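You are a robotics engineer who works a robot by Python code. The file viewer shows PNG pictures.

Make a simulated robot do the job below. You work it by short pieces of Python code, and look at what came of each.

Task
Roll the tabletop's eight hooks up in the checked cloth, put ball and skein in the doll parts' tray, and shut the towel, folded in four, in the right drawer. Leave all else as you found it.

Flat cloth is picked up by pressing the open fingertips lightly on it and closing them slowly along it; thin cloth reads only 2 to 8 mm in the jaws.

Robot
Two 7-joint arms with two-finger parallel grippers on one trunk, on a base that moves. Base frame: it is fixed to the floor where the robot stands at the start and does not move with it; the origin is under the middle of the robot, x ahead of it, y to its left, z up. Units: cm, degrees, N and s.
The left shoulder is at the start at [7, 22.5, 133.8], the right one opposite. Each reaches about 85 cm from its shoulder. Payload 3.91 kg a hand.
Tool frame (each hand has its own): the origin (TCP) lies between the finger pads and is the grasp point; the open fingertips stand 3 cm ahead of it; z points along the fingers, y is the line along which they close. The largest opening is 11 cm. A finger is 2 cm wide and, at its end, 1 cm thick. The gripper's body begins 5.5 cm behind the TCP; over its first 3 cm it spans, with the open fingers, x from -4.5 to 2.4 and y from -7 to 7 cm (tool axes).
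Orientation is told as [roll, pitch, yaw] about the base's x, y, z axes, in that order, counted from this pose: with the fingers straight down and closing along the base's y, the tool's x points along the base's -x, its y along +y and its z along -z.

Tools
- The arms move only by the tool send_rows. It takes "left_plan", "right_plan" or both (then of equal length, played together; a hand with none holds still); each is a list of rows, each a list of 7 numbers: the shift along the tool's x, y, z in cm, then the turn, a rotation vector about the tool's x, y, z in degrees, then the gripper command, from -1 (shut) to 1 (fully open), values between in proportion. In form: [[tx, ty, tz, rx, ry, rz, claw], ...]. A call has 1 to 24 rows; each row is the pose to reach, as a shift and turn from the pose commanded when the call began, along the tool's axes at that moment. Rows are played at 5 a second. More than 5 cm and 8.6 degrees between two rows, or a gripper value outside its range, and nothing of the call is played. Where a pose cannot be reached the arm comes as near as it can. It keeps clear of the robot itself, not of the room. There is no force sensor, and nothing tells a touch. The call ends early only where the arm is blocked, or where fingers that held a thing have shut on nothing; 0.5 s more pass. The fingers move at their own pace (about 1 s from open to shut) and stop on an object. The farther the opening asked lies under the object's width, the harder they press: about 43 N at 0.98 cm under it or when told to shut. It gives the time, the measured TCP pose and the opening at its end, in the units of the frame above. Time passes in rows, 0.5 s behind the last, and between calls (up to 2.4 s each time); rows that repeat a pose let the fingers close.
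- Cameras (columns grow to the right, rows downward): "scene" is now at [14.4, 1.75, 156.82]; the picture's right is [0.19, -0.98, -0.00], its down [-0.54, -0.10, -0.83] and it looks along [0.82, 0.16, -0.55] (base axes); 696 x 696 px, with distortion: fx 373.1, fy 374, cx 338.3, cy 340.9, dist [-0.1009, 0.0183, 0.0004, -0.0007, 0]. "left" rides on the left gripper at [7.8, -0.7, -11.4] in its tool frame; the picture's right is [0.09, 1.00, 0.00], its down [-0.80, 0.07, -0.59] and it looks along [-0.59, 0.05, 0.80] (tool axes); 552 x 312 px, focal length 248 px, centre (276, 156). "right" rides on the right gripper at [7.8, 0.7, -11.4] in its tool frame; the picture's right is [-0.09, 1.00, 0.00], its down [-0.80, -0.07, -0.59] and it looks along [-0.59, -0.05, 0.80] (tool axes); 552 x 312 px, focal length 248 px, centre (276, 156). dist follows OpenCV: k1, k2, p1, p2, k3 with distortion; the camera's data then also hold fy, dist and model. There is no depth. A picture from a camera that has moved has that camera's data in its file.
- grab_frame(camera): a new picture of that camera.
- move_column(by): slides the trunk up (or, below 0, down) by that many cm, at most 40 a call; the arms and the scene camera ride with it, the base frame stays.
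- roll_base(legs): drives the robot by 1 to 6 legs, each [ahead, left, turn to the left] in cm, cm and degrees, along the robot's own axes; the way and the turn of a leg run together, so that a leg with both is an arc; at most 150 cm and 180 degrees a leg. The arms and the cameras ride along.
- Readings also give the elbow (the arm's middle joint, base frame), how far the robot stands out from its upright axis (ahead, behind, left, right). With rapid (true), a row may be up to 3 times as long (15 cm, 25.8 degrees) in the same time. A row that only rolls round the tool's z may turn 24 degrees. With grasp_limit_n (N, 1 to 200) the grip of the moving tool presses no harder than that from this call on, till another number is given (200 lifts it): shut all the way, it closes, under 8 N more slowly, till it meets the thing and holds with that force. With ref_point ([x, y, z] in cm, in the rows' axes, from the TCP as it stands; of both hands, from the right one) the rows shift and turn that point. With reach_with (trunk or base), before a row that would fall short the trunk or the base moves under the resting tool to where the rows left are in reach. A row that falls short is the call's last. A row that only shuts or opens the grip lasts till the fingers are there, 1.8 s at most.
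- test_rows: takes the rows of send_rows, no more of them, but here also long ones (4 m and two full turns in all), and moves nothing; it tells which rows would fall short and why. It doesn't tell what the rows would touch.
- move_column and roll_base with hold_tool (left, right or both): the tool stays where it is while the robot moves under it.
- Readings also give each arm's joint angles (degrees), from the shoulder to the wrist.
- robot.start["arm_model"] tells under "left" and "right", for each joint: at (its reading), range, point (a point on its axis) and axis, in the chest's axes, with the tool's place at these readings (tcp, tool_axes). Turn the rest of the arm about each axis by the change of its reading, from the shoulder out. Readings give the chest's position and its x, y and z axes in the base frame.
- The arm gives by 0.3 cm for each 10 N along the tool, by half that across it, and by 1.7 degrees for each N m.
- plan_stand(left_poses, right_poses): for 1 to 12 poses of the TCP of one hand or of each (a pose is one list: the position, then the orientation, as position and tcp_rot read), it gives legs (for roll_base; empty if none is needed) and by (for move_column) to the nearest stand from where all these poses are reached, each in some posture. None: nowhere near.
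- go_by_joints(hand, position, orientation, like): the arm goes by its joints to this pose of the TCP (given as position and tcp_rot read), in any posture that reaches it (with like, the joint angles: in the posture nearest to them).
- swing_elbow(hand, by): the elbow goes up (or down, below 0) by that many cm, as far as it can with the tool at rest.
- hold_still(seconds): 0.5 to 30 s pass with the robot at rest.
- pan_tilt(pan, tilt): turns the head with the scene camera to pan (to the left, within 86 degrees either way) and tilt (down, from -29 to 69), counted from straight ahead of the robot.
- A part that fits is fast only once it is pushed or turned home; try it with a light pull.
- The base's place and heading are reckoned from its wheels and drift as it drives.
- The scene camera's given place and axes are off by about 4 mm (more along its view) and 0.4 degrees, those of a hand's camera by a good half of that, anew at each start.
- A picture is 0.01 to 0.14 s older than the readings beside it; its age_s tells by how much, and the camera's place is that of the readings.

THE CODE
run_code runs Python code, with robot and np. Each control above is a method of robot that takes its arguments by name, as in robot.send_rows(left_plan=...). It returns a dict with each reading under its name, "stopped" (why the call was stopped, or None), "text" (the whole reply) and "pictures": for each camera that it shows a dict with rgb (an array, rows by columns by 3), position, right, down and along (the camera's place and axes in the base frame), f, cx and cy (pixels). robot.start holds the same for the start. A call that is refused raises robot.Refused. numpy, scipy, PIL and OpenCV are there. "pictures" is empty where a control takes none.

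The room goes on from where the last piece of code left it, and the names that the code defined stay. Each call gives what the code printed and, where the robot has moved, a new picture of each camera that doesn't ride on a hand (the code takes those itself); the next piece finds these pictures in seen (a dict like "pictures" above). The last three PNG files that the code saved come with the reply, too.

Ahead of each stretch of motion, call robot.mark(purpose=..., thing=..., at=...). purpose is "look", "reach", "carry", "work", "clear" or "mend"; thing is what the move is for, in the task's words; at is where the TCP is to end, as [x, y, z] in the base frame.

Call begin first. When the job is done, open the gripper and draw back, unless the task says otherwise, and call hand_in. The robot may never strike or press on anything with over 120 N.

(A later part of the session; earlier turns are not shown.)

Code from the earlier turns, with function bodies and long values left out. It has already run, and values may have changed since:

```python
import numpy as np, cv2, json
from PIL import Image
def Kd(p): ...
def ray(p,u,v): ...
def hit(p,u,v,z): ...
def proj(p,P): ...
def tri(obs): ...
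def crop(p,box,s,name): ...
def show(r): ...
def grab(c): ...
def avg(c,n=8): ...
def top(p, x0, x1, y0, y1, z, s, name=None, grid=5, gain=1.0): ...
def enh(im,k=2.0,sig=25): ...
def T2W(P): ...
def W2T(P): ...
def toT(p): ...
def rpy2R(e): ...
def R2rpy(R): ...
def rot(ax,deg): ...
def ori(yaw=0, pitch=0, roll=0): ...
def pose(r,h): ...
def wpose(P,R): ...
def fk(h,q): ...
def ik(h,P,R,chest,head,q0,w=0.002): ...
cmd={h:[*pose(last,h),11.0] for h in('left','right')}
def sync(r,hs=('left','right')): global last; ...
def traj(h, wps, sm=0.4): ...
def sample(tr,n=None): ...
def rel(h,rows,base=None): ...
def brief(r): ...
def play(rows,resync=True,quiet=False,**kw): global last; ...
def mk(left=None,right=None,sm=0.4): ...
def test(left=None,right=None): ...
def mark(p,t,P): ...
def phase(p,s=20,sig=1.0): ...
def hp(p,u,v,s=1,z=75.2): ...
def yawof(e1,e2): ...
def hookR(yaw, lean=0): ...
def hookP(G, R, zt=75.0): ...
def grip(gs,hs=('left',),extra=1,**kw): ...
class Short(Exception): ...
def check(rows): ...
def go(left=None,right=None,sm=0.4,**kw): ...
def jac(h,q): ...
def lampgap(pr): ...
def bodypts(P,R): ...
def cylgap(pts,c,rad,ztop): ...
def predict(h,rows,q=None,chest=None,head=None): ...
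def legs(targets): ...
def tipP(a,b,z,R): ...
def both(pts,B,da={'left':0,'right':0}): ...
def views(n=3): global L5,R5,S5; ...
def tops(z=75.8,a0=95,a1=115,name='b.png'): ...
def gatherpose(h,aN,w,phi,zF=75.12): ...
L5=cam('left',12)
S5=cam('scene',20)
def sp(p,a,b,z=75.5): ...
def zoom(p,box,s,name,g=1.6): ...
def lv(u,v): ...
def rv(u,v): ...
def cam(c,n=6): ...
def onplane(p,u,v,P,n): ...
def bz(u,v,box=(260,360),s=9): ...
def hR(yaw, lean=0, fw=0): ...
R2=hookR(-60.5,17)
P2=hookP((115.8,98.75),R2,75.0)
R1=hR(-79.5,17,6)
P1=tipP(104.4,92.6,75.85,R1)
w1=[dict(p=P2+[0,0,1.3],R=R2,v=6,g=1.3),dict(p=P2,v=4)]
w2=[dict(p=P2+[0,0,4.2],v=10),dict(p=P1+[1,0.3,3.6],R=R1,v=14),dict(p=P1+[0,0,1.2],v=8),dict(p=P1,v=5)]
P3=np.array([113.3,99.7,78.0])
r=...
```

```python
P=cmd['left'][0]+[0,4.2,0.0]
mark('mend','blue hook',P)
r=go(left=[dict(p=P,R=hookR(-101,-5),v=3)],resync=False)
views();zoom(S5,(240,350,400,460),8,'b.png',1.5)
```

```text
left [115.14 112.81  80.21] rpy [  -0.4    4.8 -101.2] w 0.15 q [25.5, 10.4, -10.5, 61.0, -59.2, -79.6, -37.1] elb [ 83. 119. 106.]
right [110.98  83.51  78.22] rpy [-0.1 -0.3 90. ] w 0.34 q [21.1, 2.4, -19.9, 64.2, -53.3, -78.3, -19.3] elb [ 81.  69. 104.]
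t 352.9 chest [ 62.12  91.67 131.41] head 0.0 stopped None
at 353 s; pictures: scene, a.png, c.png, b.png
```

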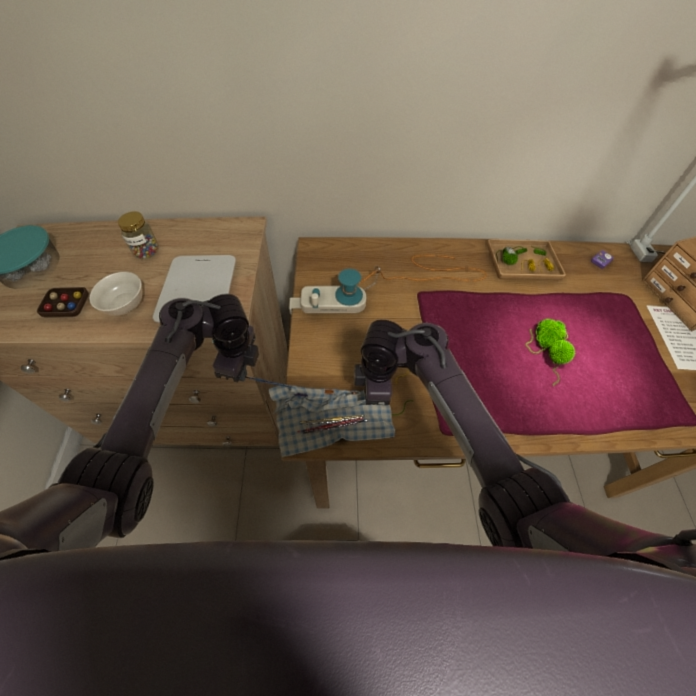

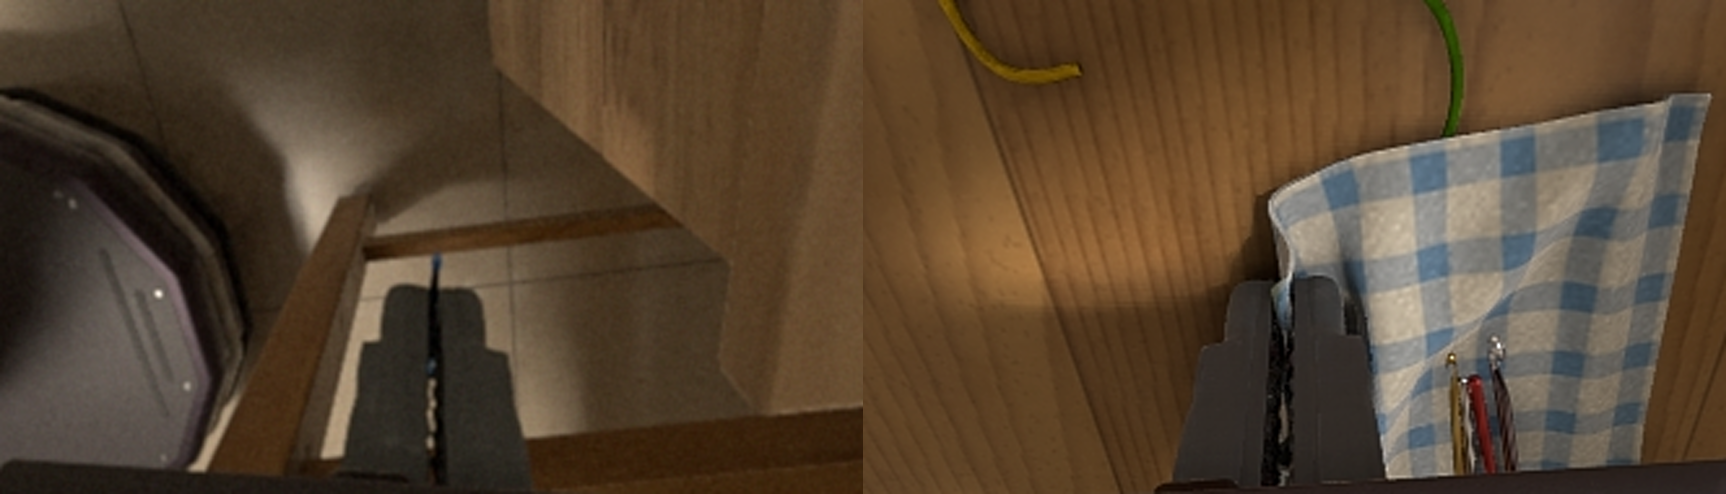

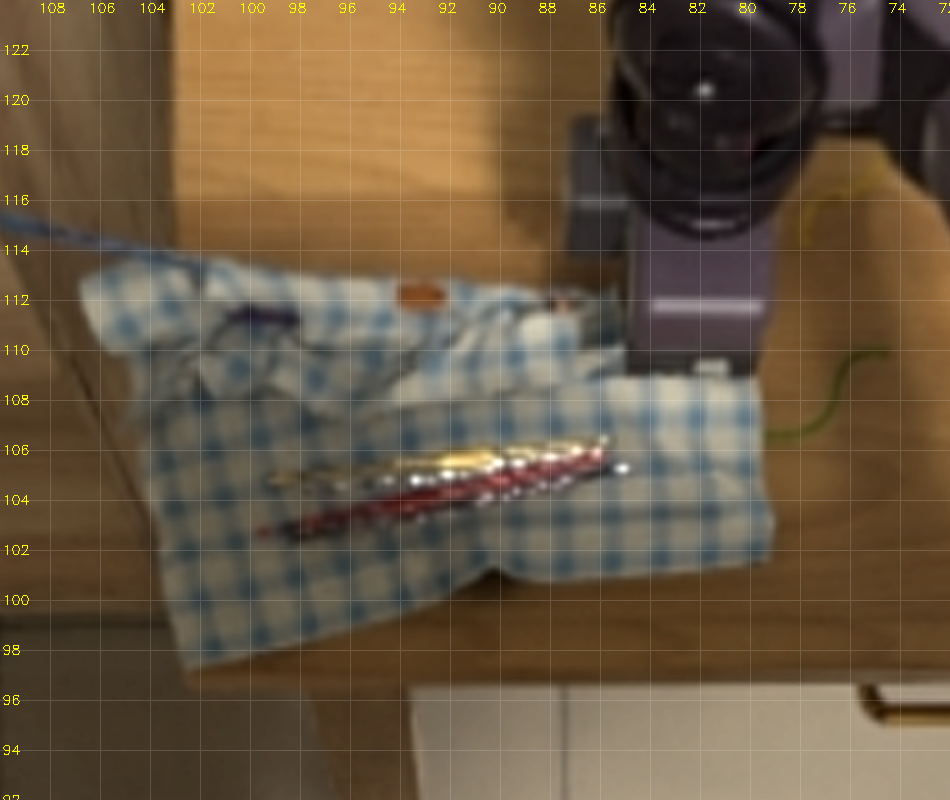

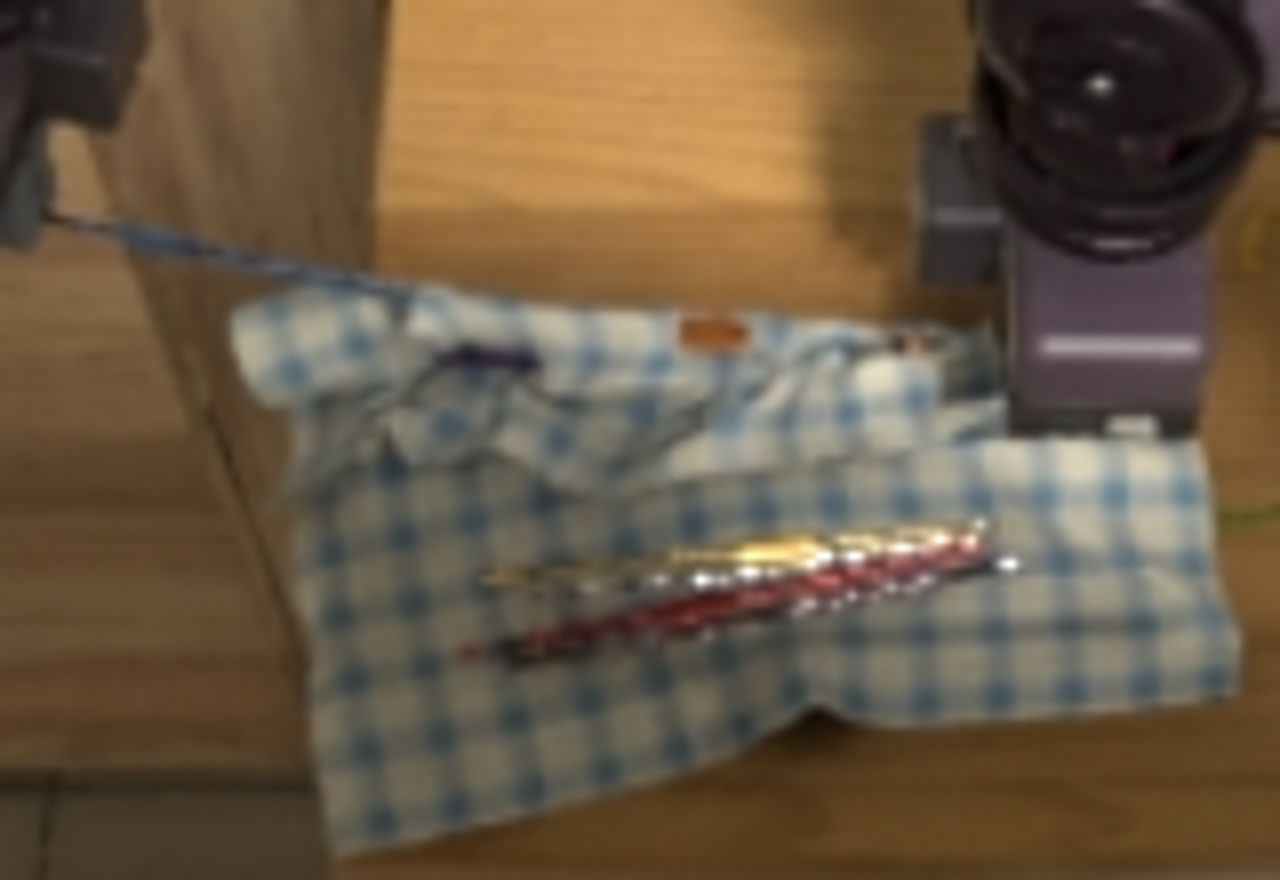

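```python
P=cmd['left'][0]+[-0.3,3.2,0.2]
mark('mend','blue hook',P)
r=go(left=[dict(p=P,R=hookR(-99,-5),v=3)],resync=False)
views();zoom(S5,(230,350,400,460),8,'b.png',1.5)
```

```text
left [114.91 116.21  80.35] rpy [ -0.5   5.  -98.8] w 0.15 q [24.7, 12.5, -7.0, 61.5, -61.0, -79.5, -36.9] elb [ 83. 120. 106.]
right [110.97  83.46  78.22] rpy [-0.1 -0.2 90. ] w 0.34 q [21.1, 2.4, -19.9, 64.1, -53.3, -78.4, -19.3] elb [ 81.  69. 104.]
t 354.9 chest [ 62.11  91.7  131.41] head 0.0 stopped None
at 355 s; pictures: scene, a.png, c.png, b.png
```

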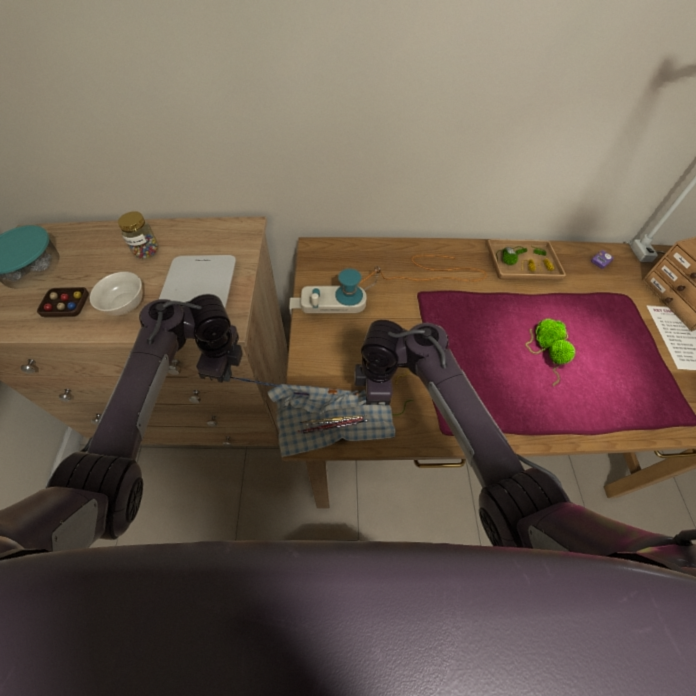

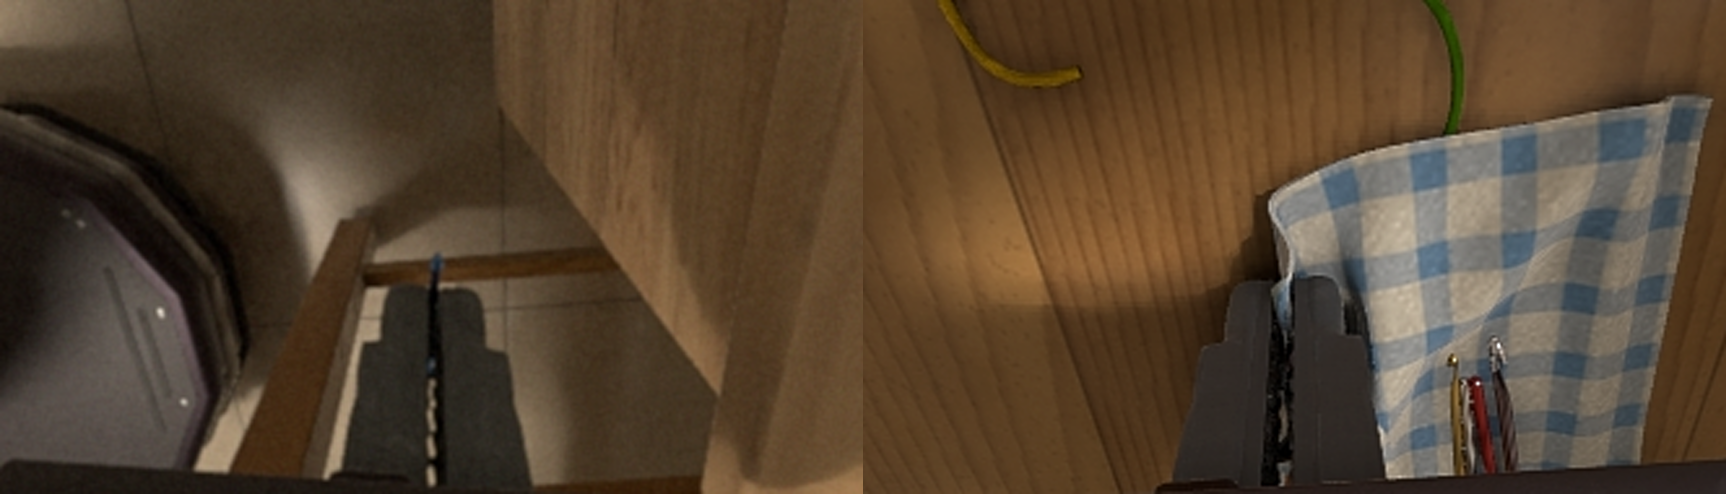

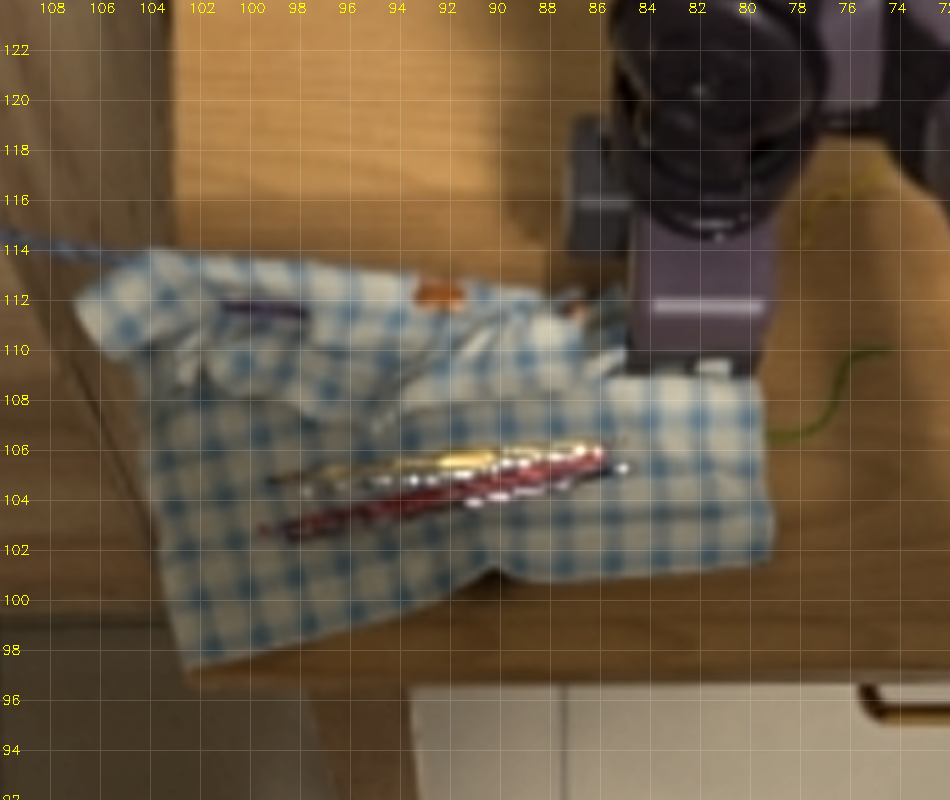

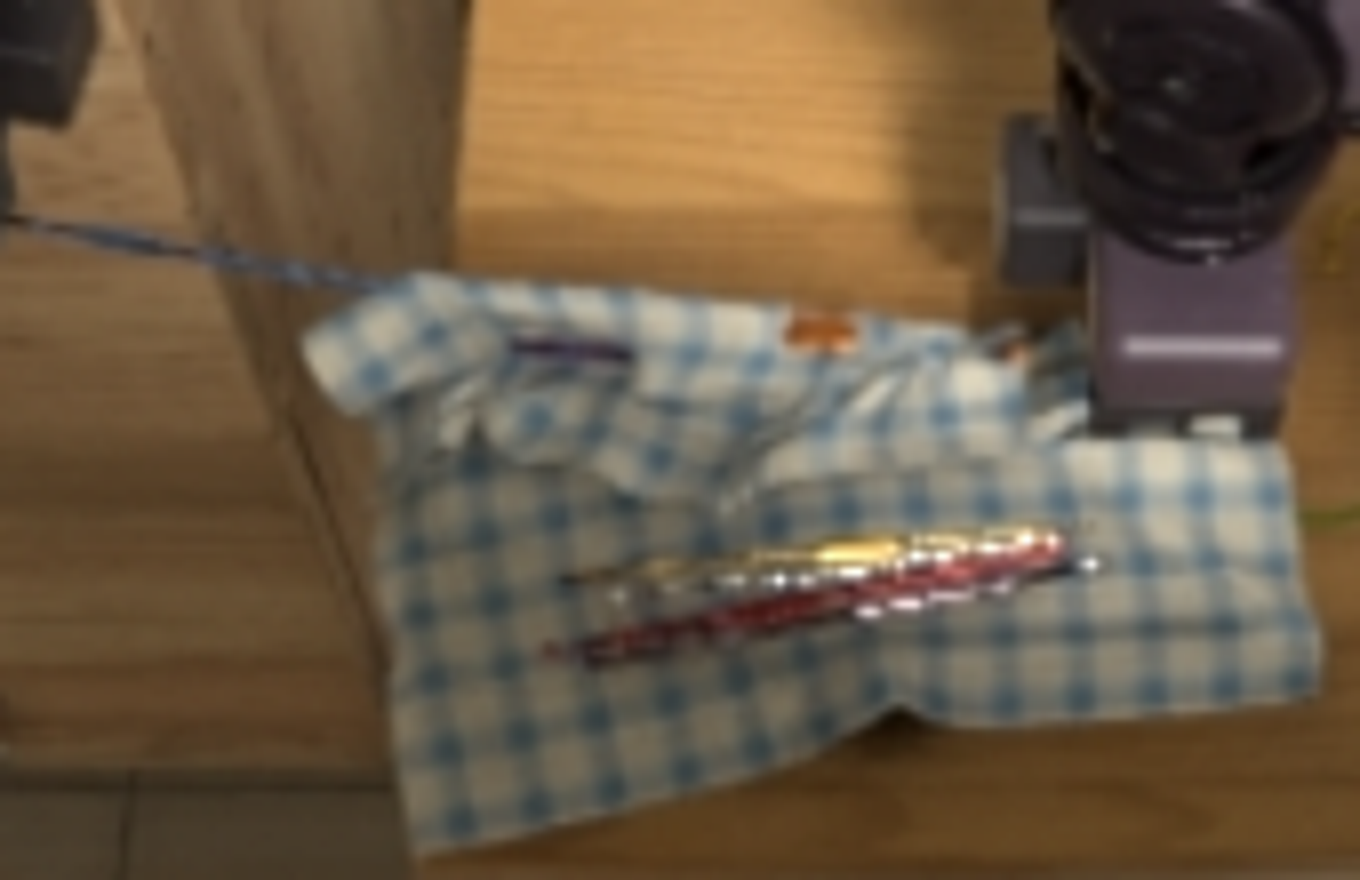

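```python
P=cmd['left'][0]+[-1.0,3.5,0.2]
mark('mend','blue hook',P)
r=go(left=[dict(p=P,R=hookR(-95,-5),v=3)],resync=False)
views();zoom(S5,(220,350,400,460),8,'b.png',1.5)
```

```text
left [113.9  119.58  80.72] rpy [ -0.3   5.2 -95.2] w 0.15 q [22.4, 14.1, -1.9, 64.0, -63.9, -80.5, -35.1] elb [ 82. 121. 105.]
right [110.97  83.41  78.19] rpy [ 0.  -0.1 90. ] w 0.34 q [21.1, 2.4, -19.9, 64.1, -53.3, -78.4, -19.3] elb [ 81.  69. 104.]
t 357.7 chest [ 62.12  91.71 131.41] head 0.0 stopped None
at 358 s; pictures: scene, a.png, c.png, b.png
```

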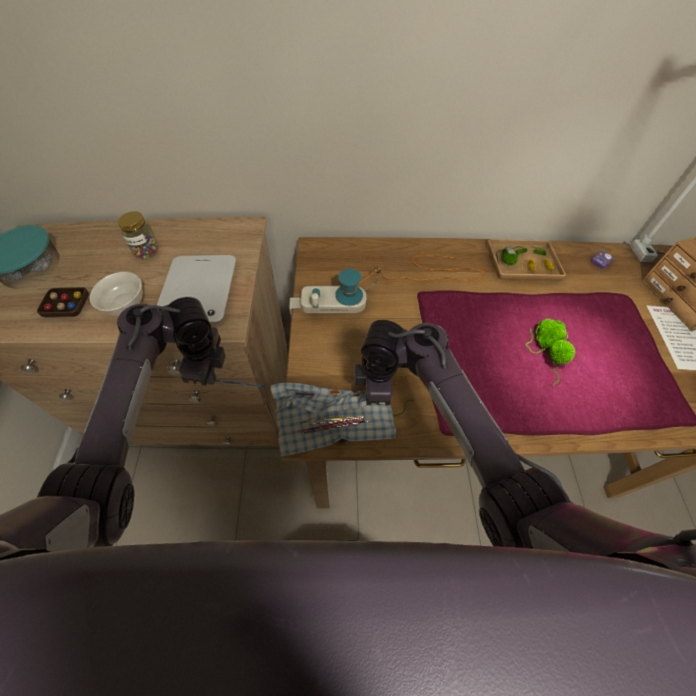

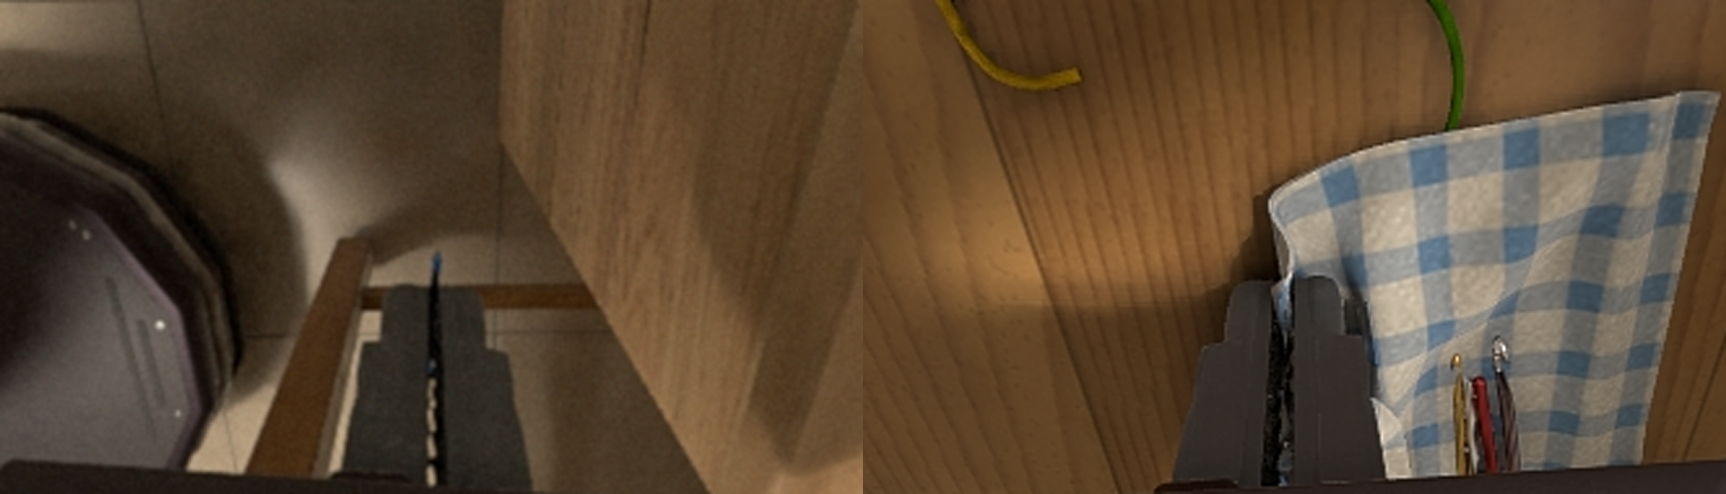

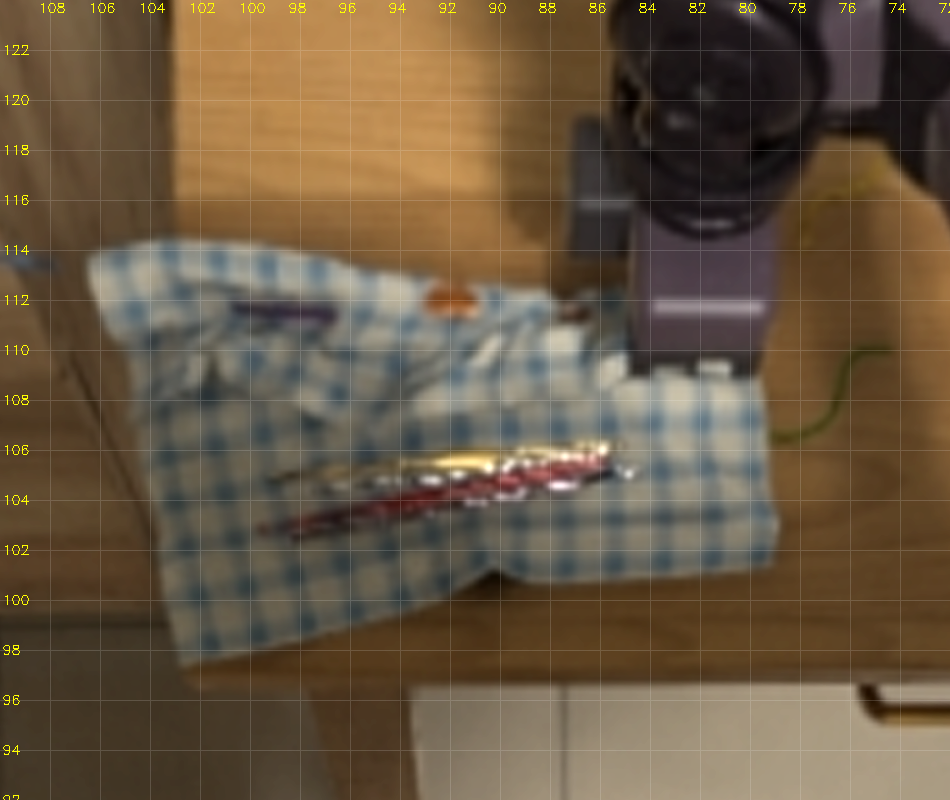

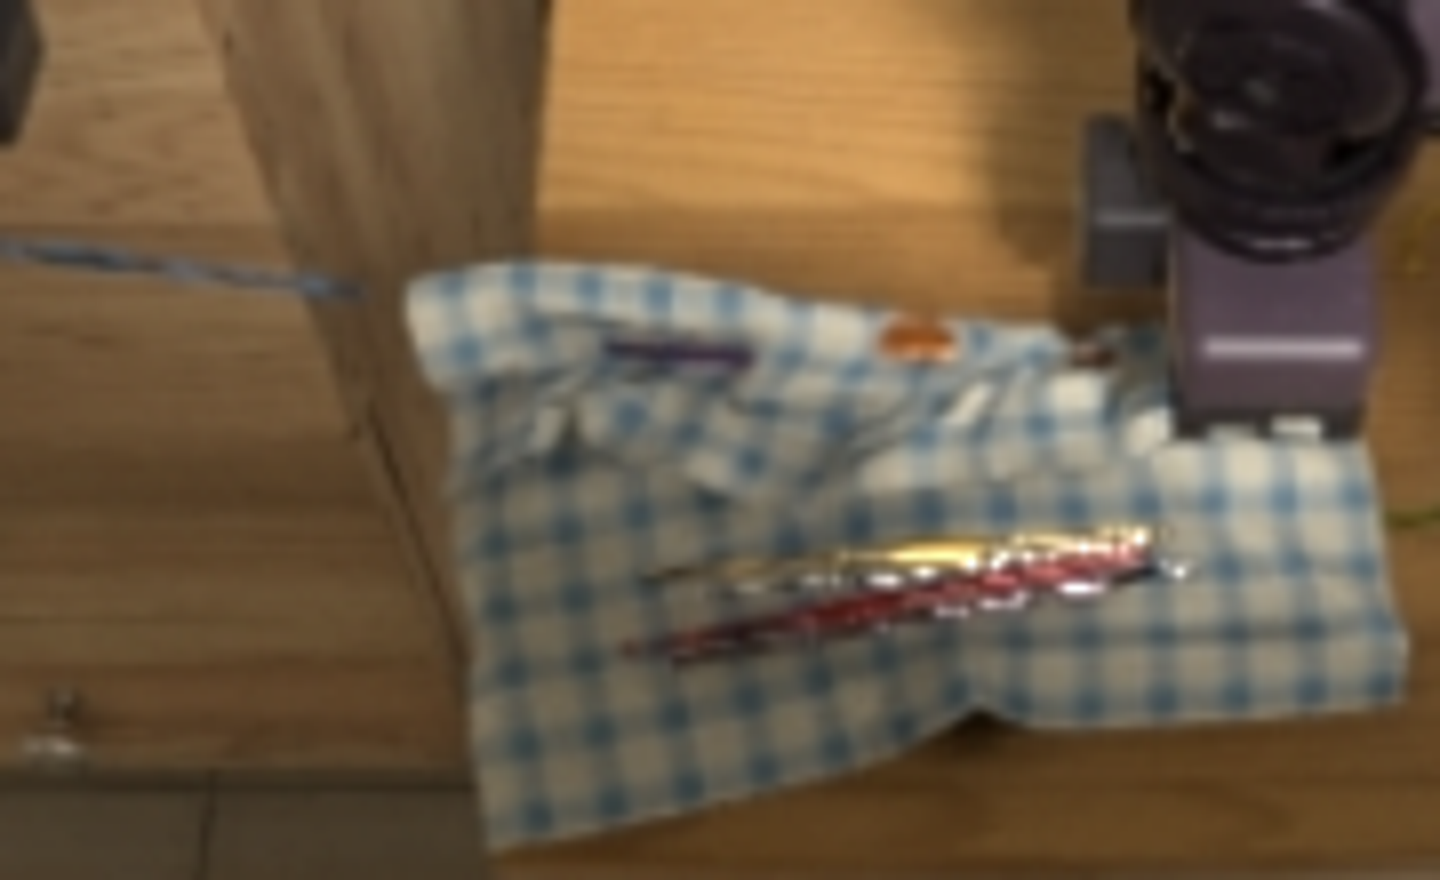

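```python
R1=hR(-82,0,7);P1=tipP(104.2,96.8,76.1,R1)
mark('carry','blue hook',P1)
r=go(left=[dict(p=cmd['left'][0]+[-4,-1,2.2],R=hR(-90,0,3),v=12),dict(p=P1+[0,3,2.8],R=R1,v=18),dict(p=P1+[0,0,1.2],v=10),dict(p=P1,v=5)],resync=False,quiet=True)
R2=hookR(-93,0);P2=np.array([111.2,99,82.8])
mark('reach','purple hook',P2)
r=grip([1.0,1.2],extra=1,quiet=True)
r=go(left=[dict(p=P1+[0.3,0.3,3.2],v=10),dict(p=P2,R=R2,v=12,g=2.0)],resync=False)
views();tops(76.5,98,120)
```

```text
left [111.14  99.18  82.8 ] rpy [ -0.1   0.3 -92.7] w 2.01 q [18.7, -3.9, -10.9, 71.3, -56.7, -90.6, -24.5] elb [ 80. 112. 104.]
right [110.96  83.35  78.18] rpy [-0.1 -0.2 90. ] w 0.34 q [21.1, 2.5, -20.0, 64.1, -53.2, -78.3, -19.4] elb [ 81.  69. 104.]
t 364.5 chest [ 62.11  91.6  131.45] head 0.0 stopped None
at 364 s; pictures: scene, a.png, c.png, b.png
```

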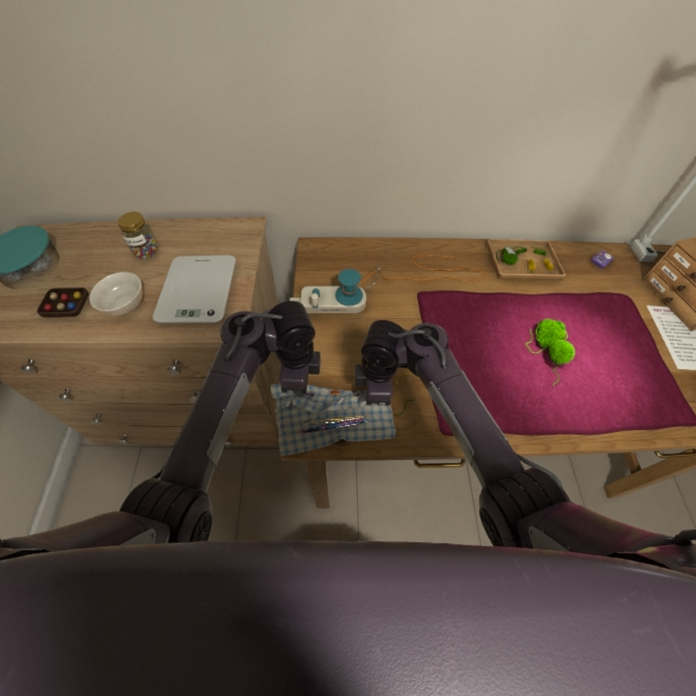

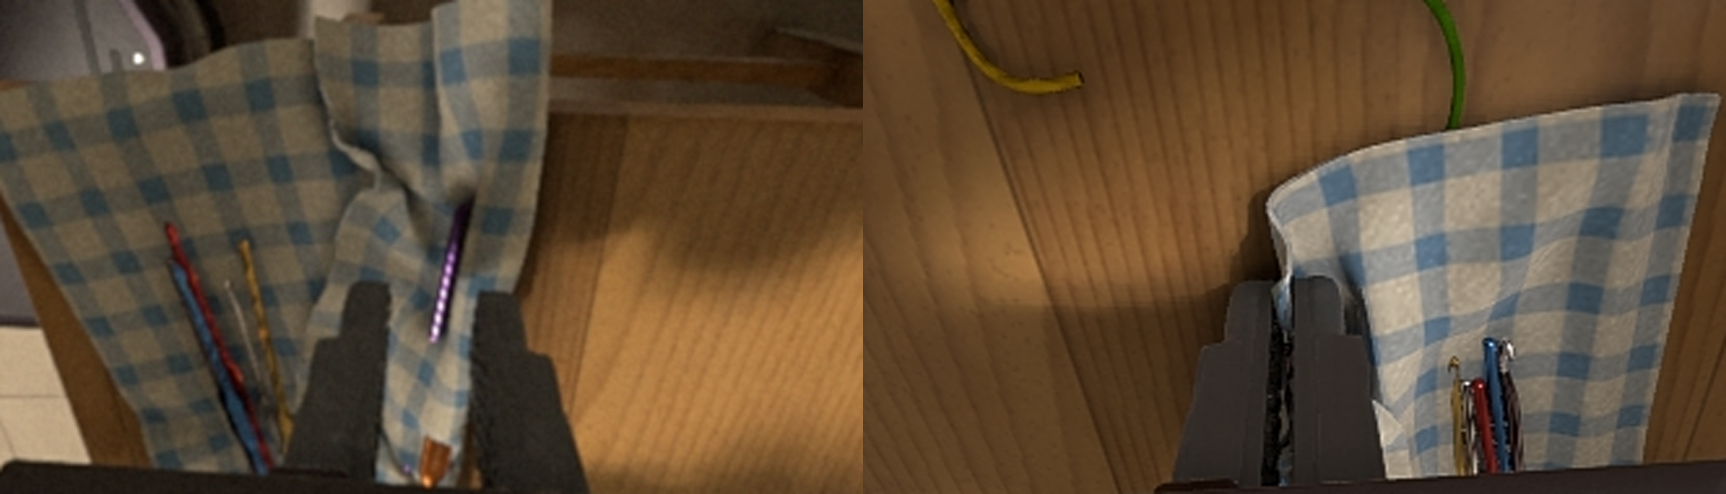

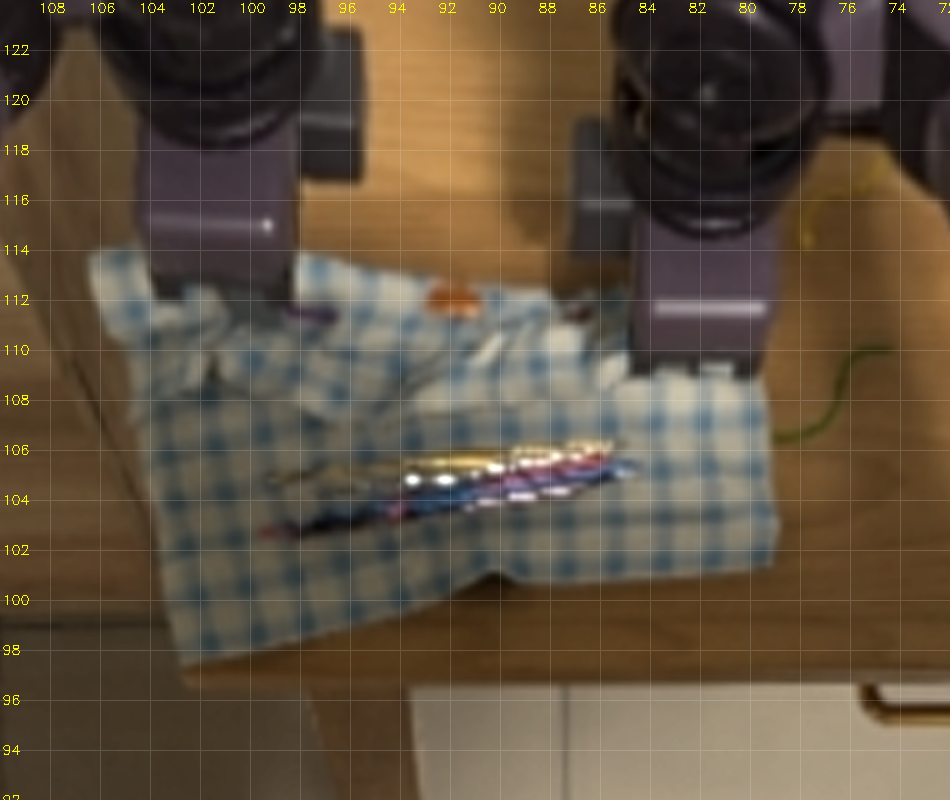

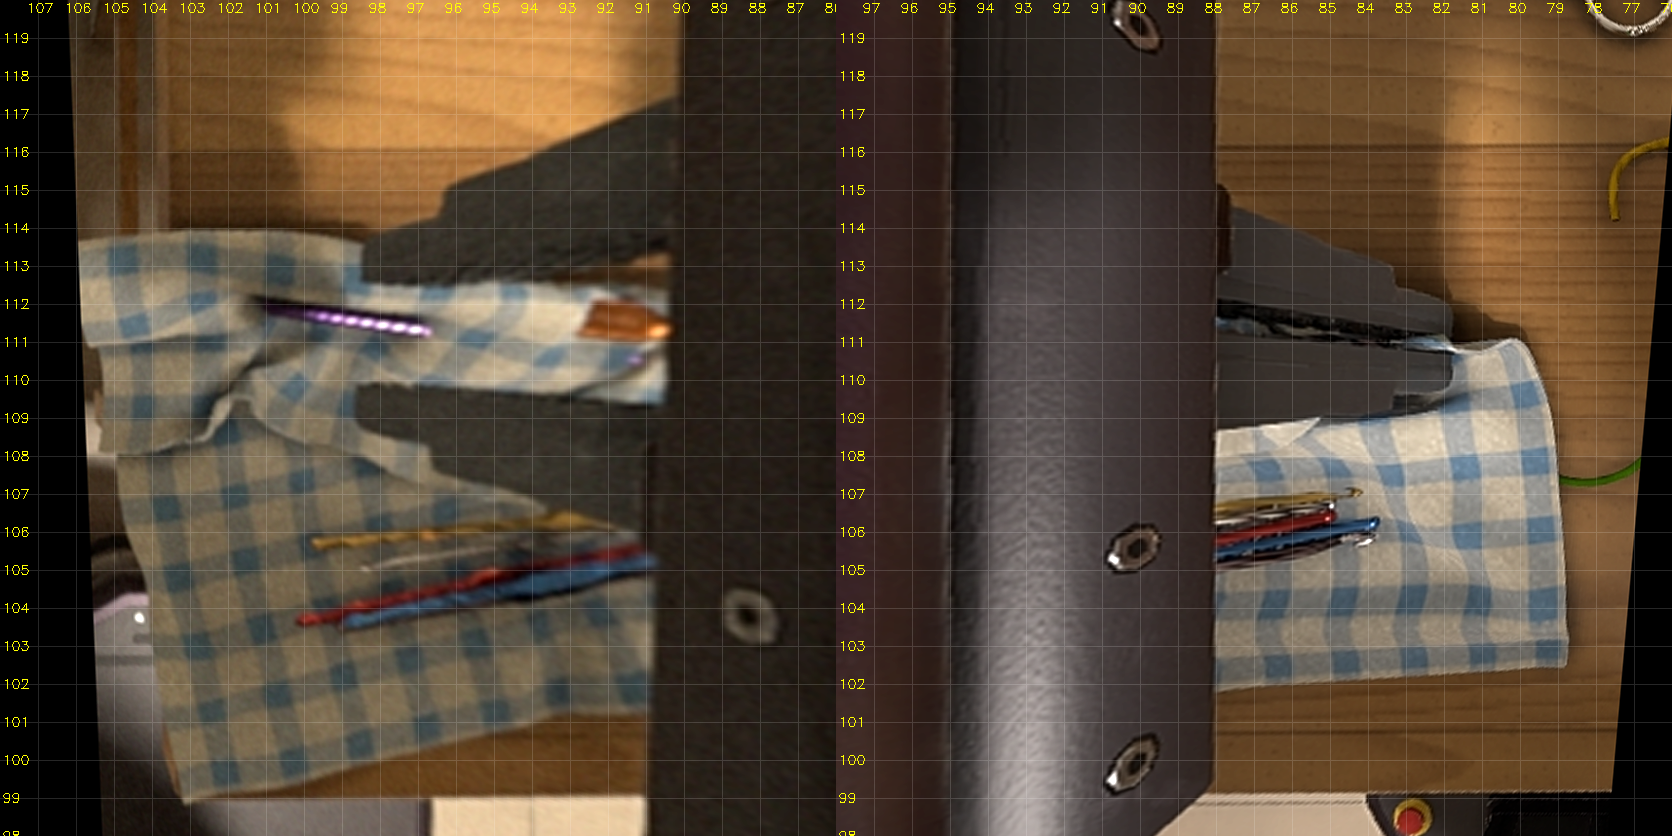

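```python
R2=hookR(-99,0);P2=np.array([111.72,98.9,78.8])
mark('reach','purple hook',P2)
r=go(left=[dict(p=P2+[0,0,1.8],R=R2,v=6,g=1.2),dict(p=P2,v=3)],resync=False,quiet=True)
r=grip([0.5,0],extra=3,grasp_limit_n=50)
views();Image.open('a.png').save('b.png')
if 0.2<r['left_width']<0.8:
    d=np.array([0.1,0.99,0.0]);P=P2+4*d+[0,0,1.2]
    mark('mend','purple hook',P)
    r=go(left=[dict(p=P2+[0,0.3,0.9],v=2),dict(p=P,R=hookR(-96,-4),v=3)],resync=False)
views()
```

```text
left [111.76  99.14  78.89] rpy [ -0.3   0.2 -98.8] w 0.0 q [22.9, 0.9, -19.8, 62.2, -52.7, -79.7, -28.6] elb [ 82. 114. 105.]
right [110.96  83.35  78.16] rpy [-0.1 -0.1 90. ] w 0.34 q [21.1, 2.5, -20.1, 64.0, -53.1, -78.2, -19.4] elb [ 81.  69. 104.]
t 368.1 chest [ 62.09  91.61 131.45] head 0.0 stopped None
at 368 s; pictures: scene, b.png, a.png, c.png
```

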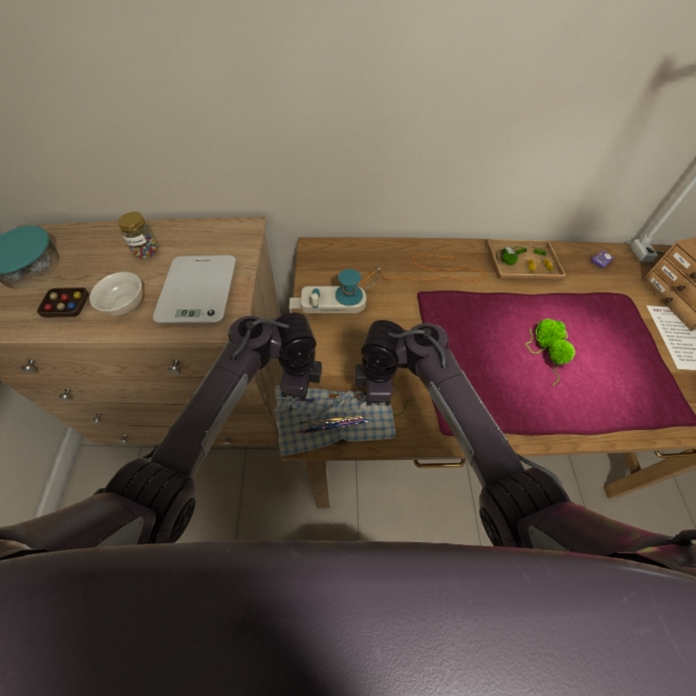

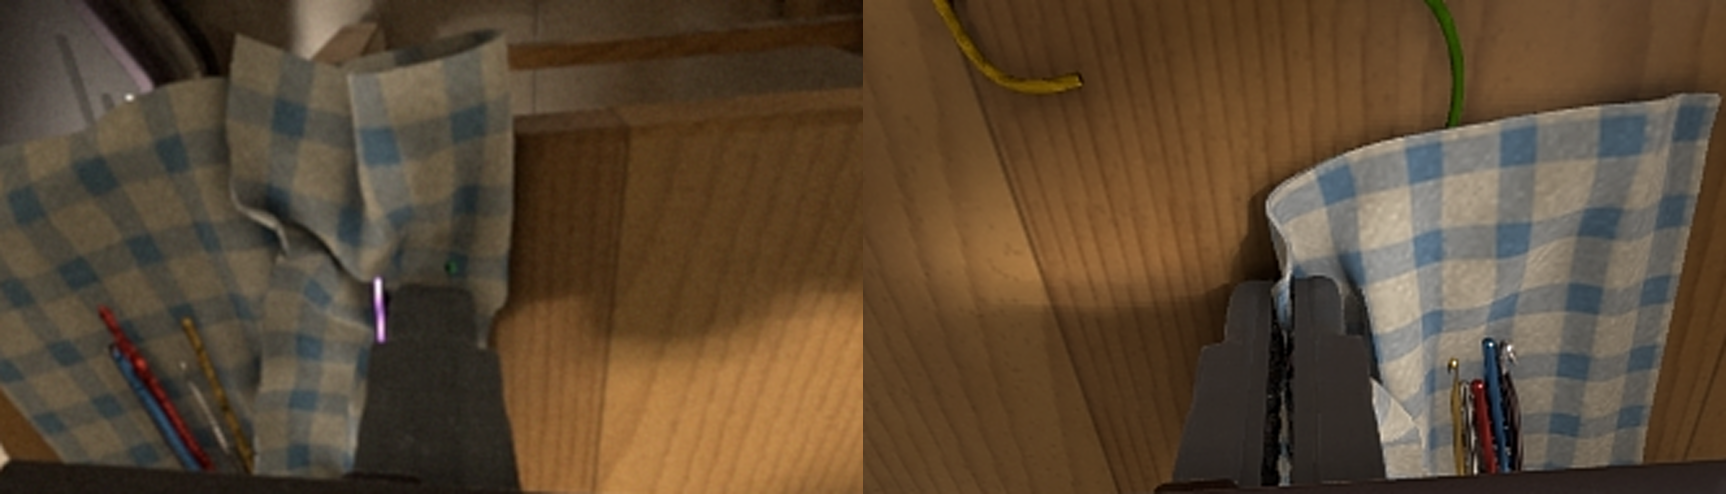

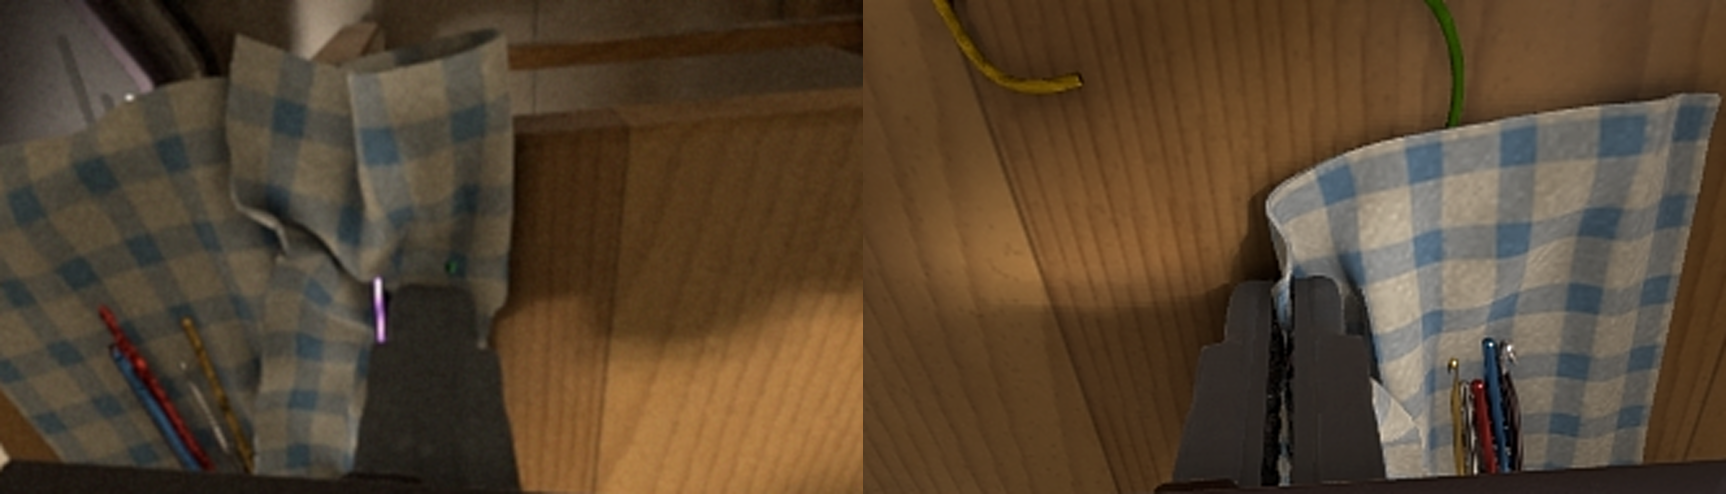

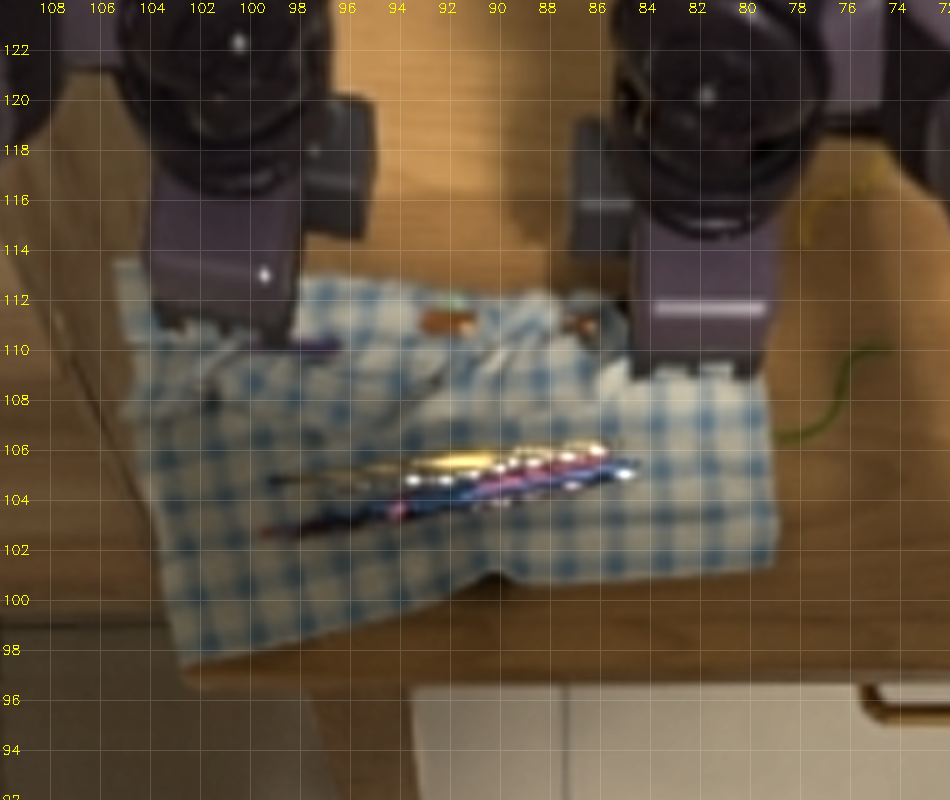

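```python
R2=hookR(-92,0);P2=np.array([110.7,98.7,80.6])
mark('mend','purple hook',P2)
r=go(left=[dict(p=cmd['left'][0]+[-0.2,0,2.2],v=6),dict(p=P2,R=R2,v=4,g=1.8,T=.6)],resync=False)
views();tops(76.0,100,120)
```

```text
left [110.67  98.91  80.57] rpy [ -0.3   0.2 -91.7] w 1.8 q [19.0, -1.3, -15.5, 68.5, -53.5, -85.5, -23.2] elb [ 80. 113. 104.]
right [110.96  83.35  78.16] rpy [-0.1 -0.1 90. ] w 0.34 q [21.1, 2.5, -20.0, 64.0, -53.1, -78.3, -19.4] elb [ 81.  69. 104.]
t 370.0 chest [ 62.1   91.62 131.45] head 0.0 stopped None
at 370 s; pictures: scene, a.png, c.png, b.png
```

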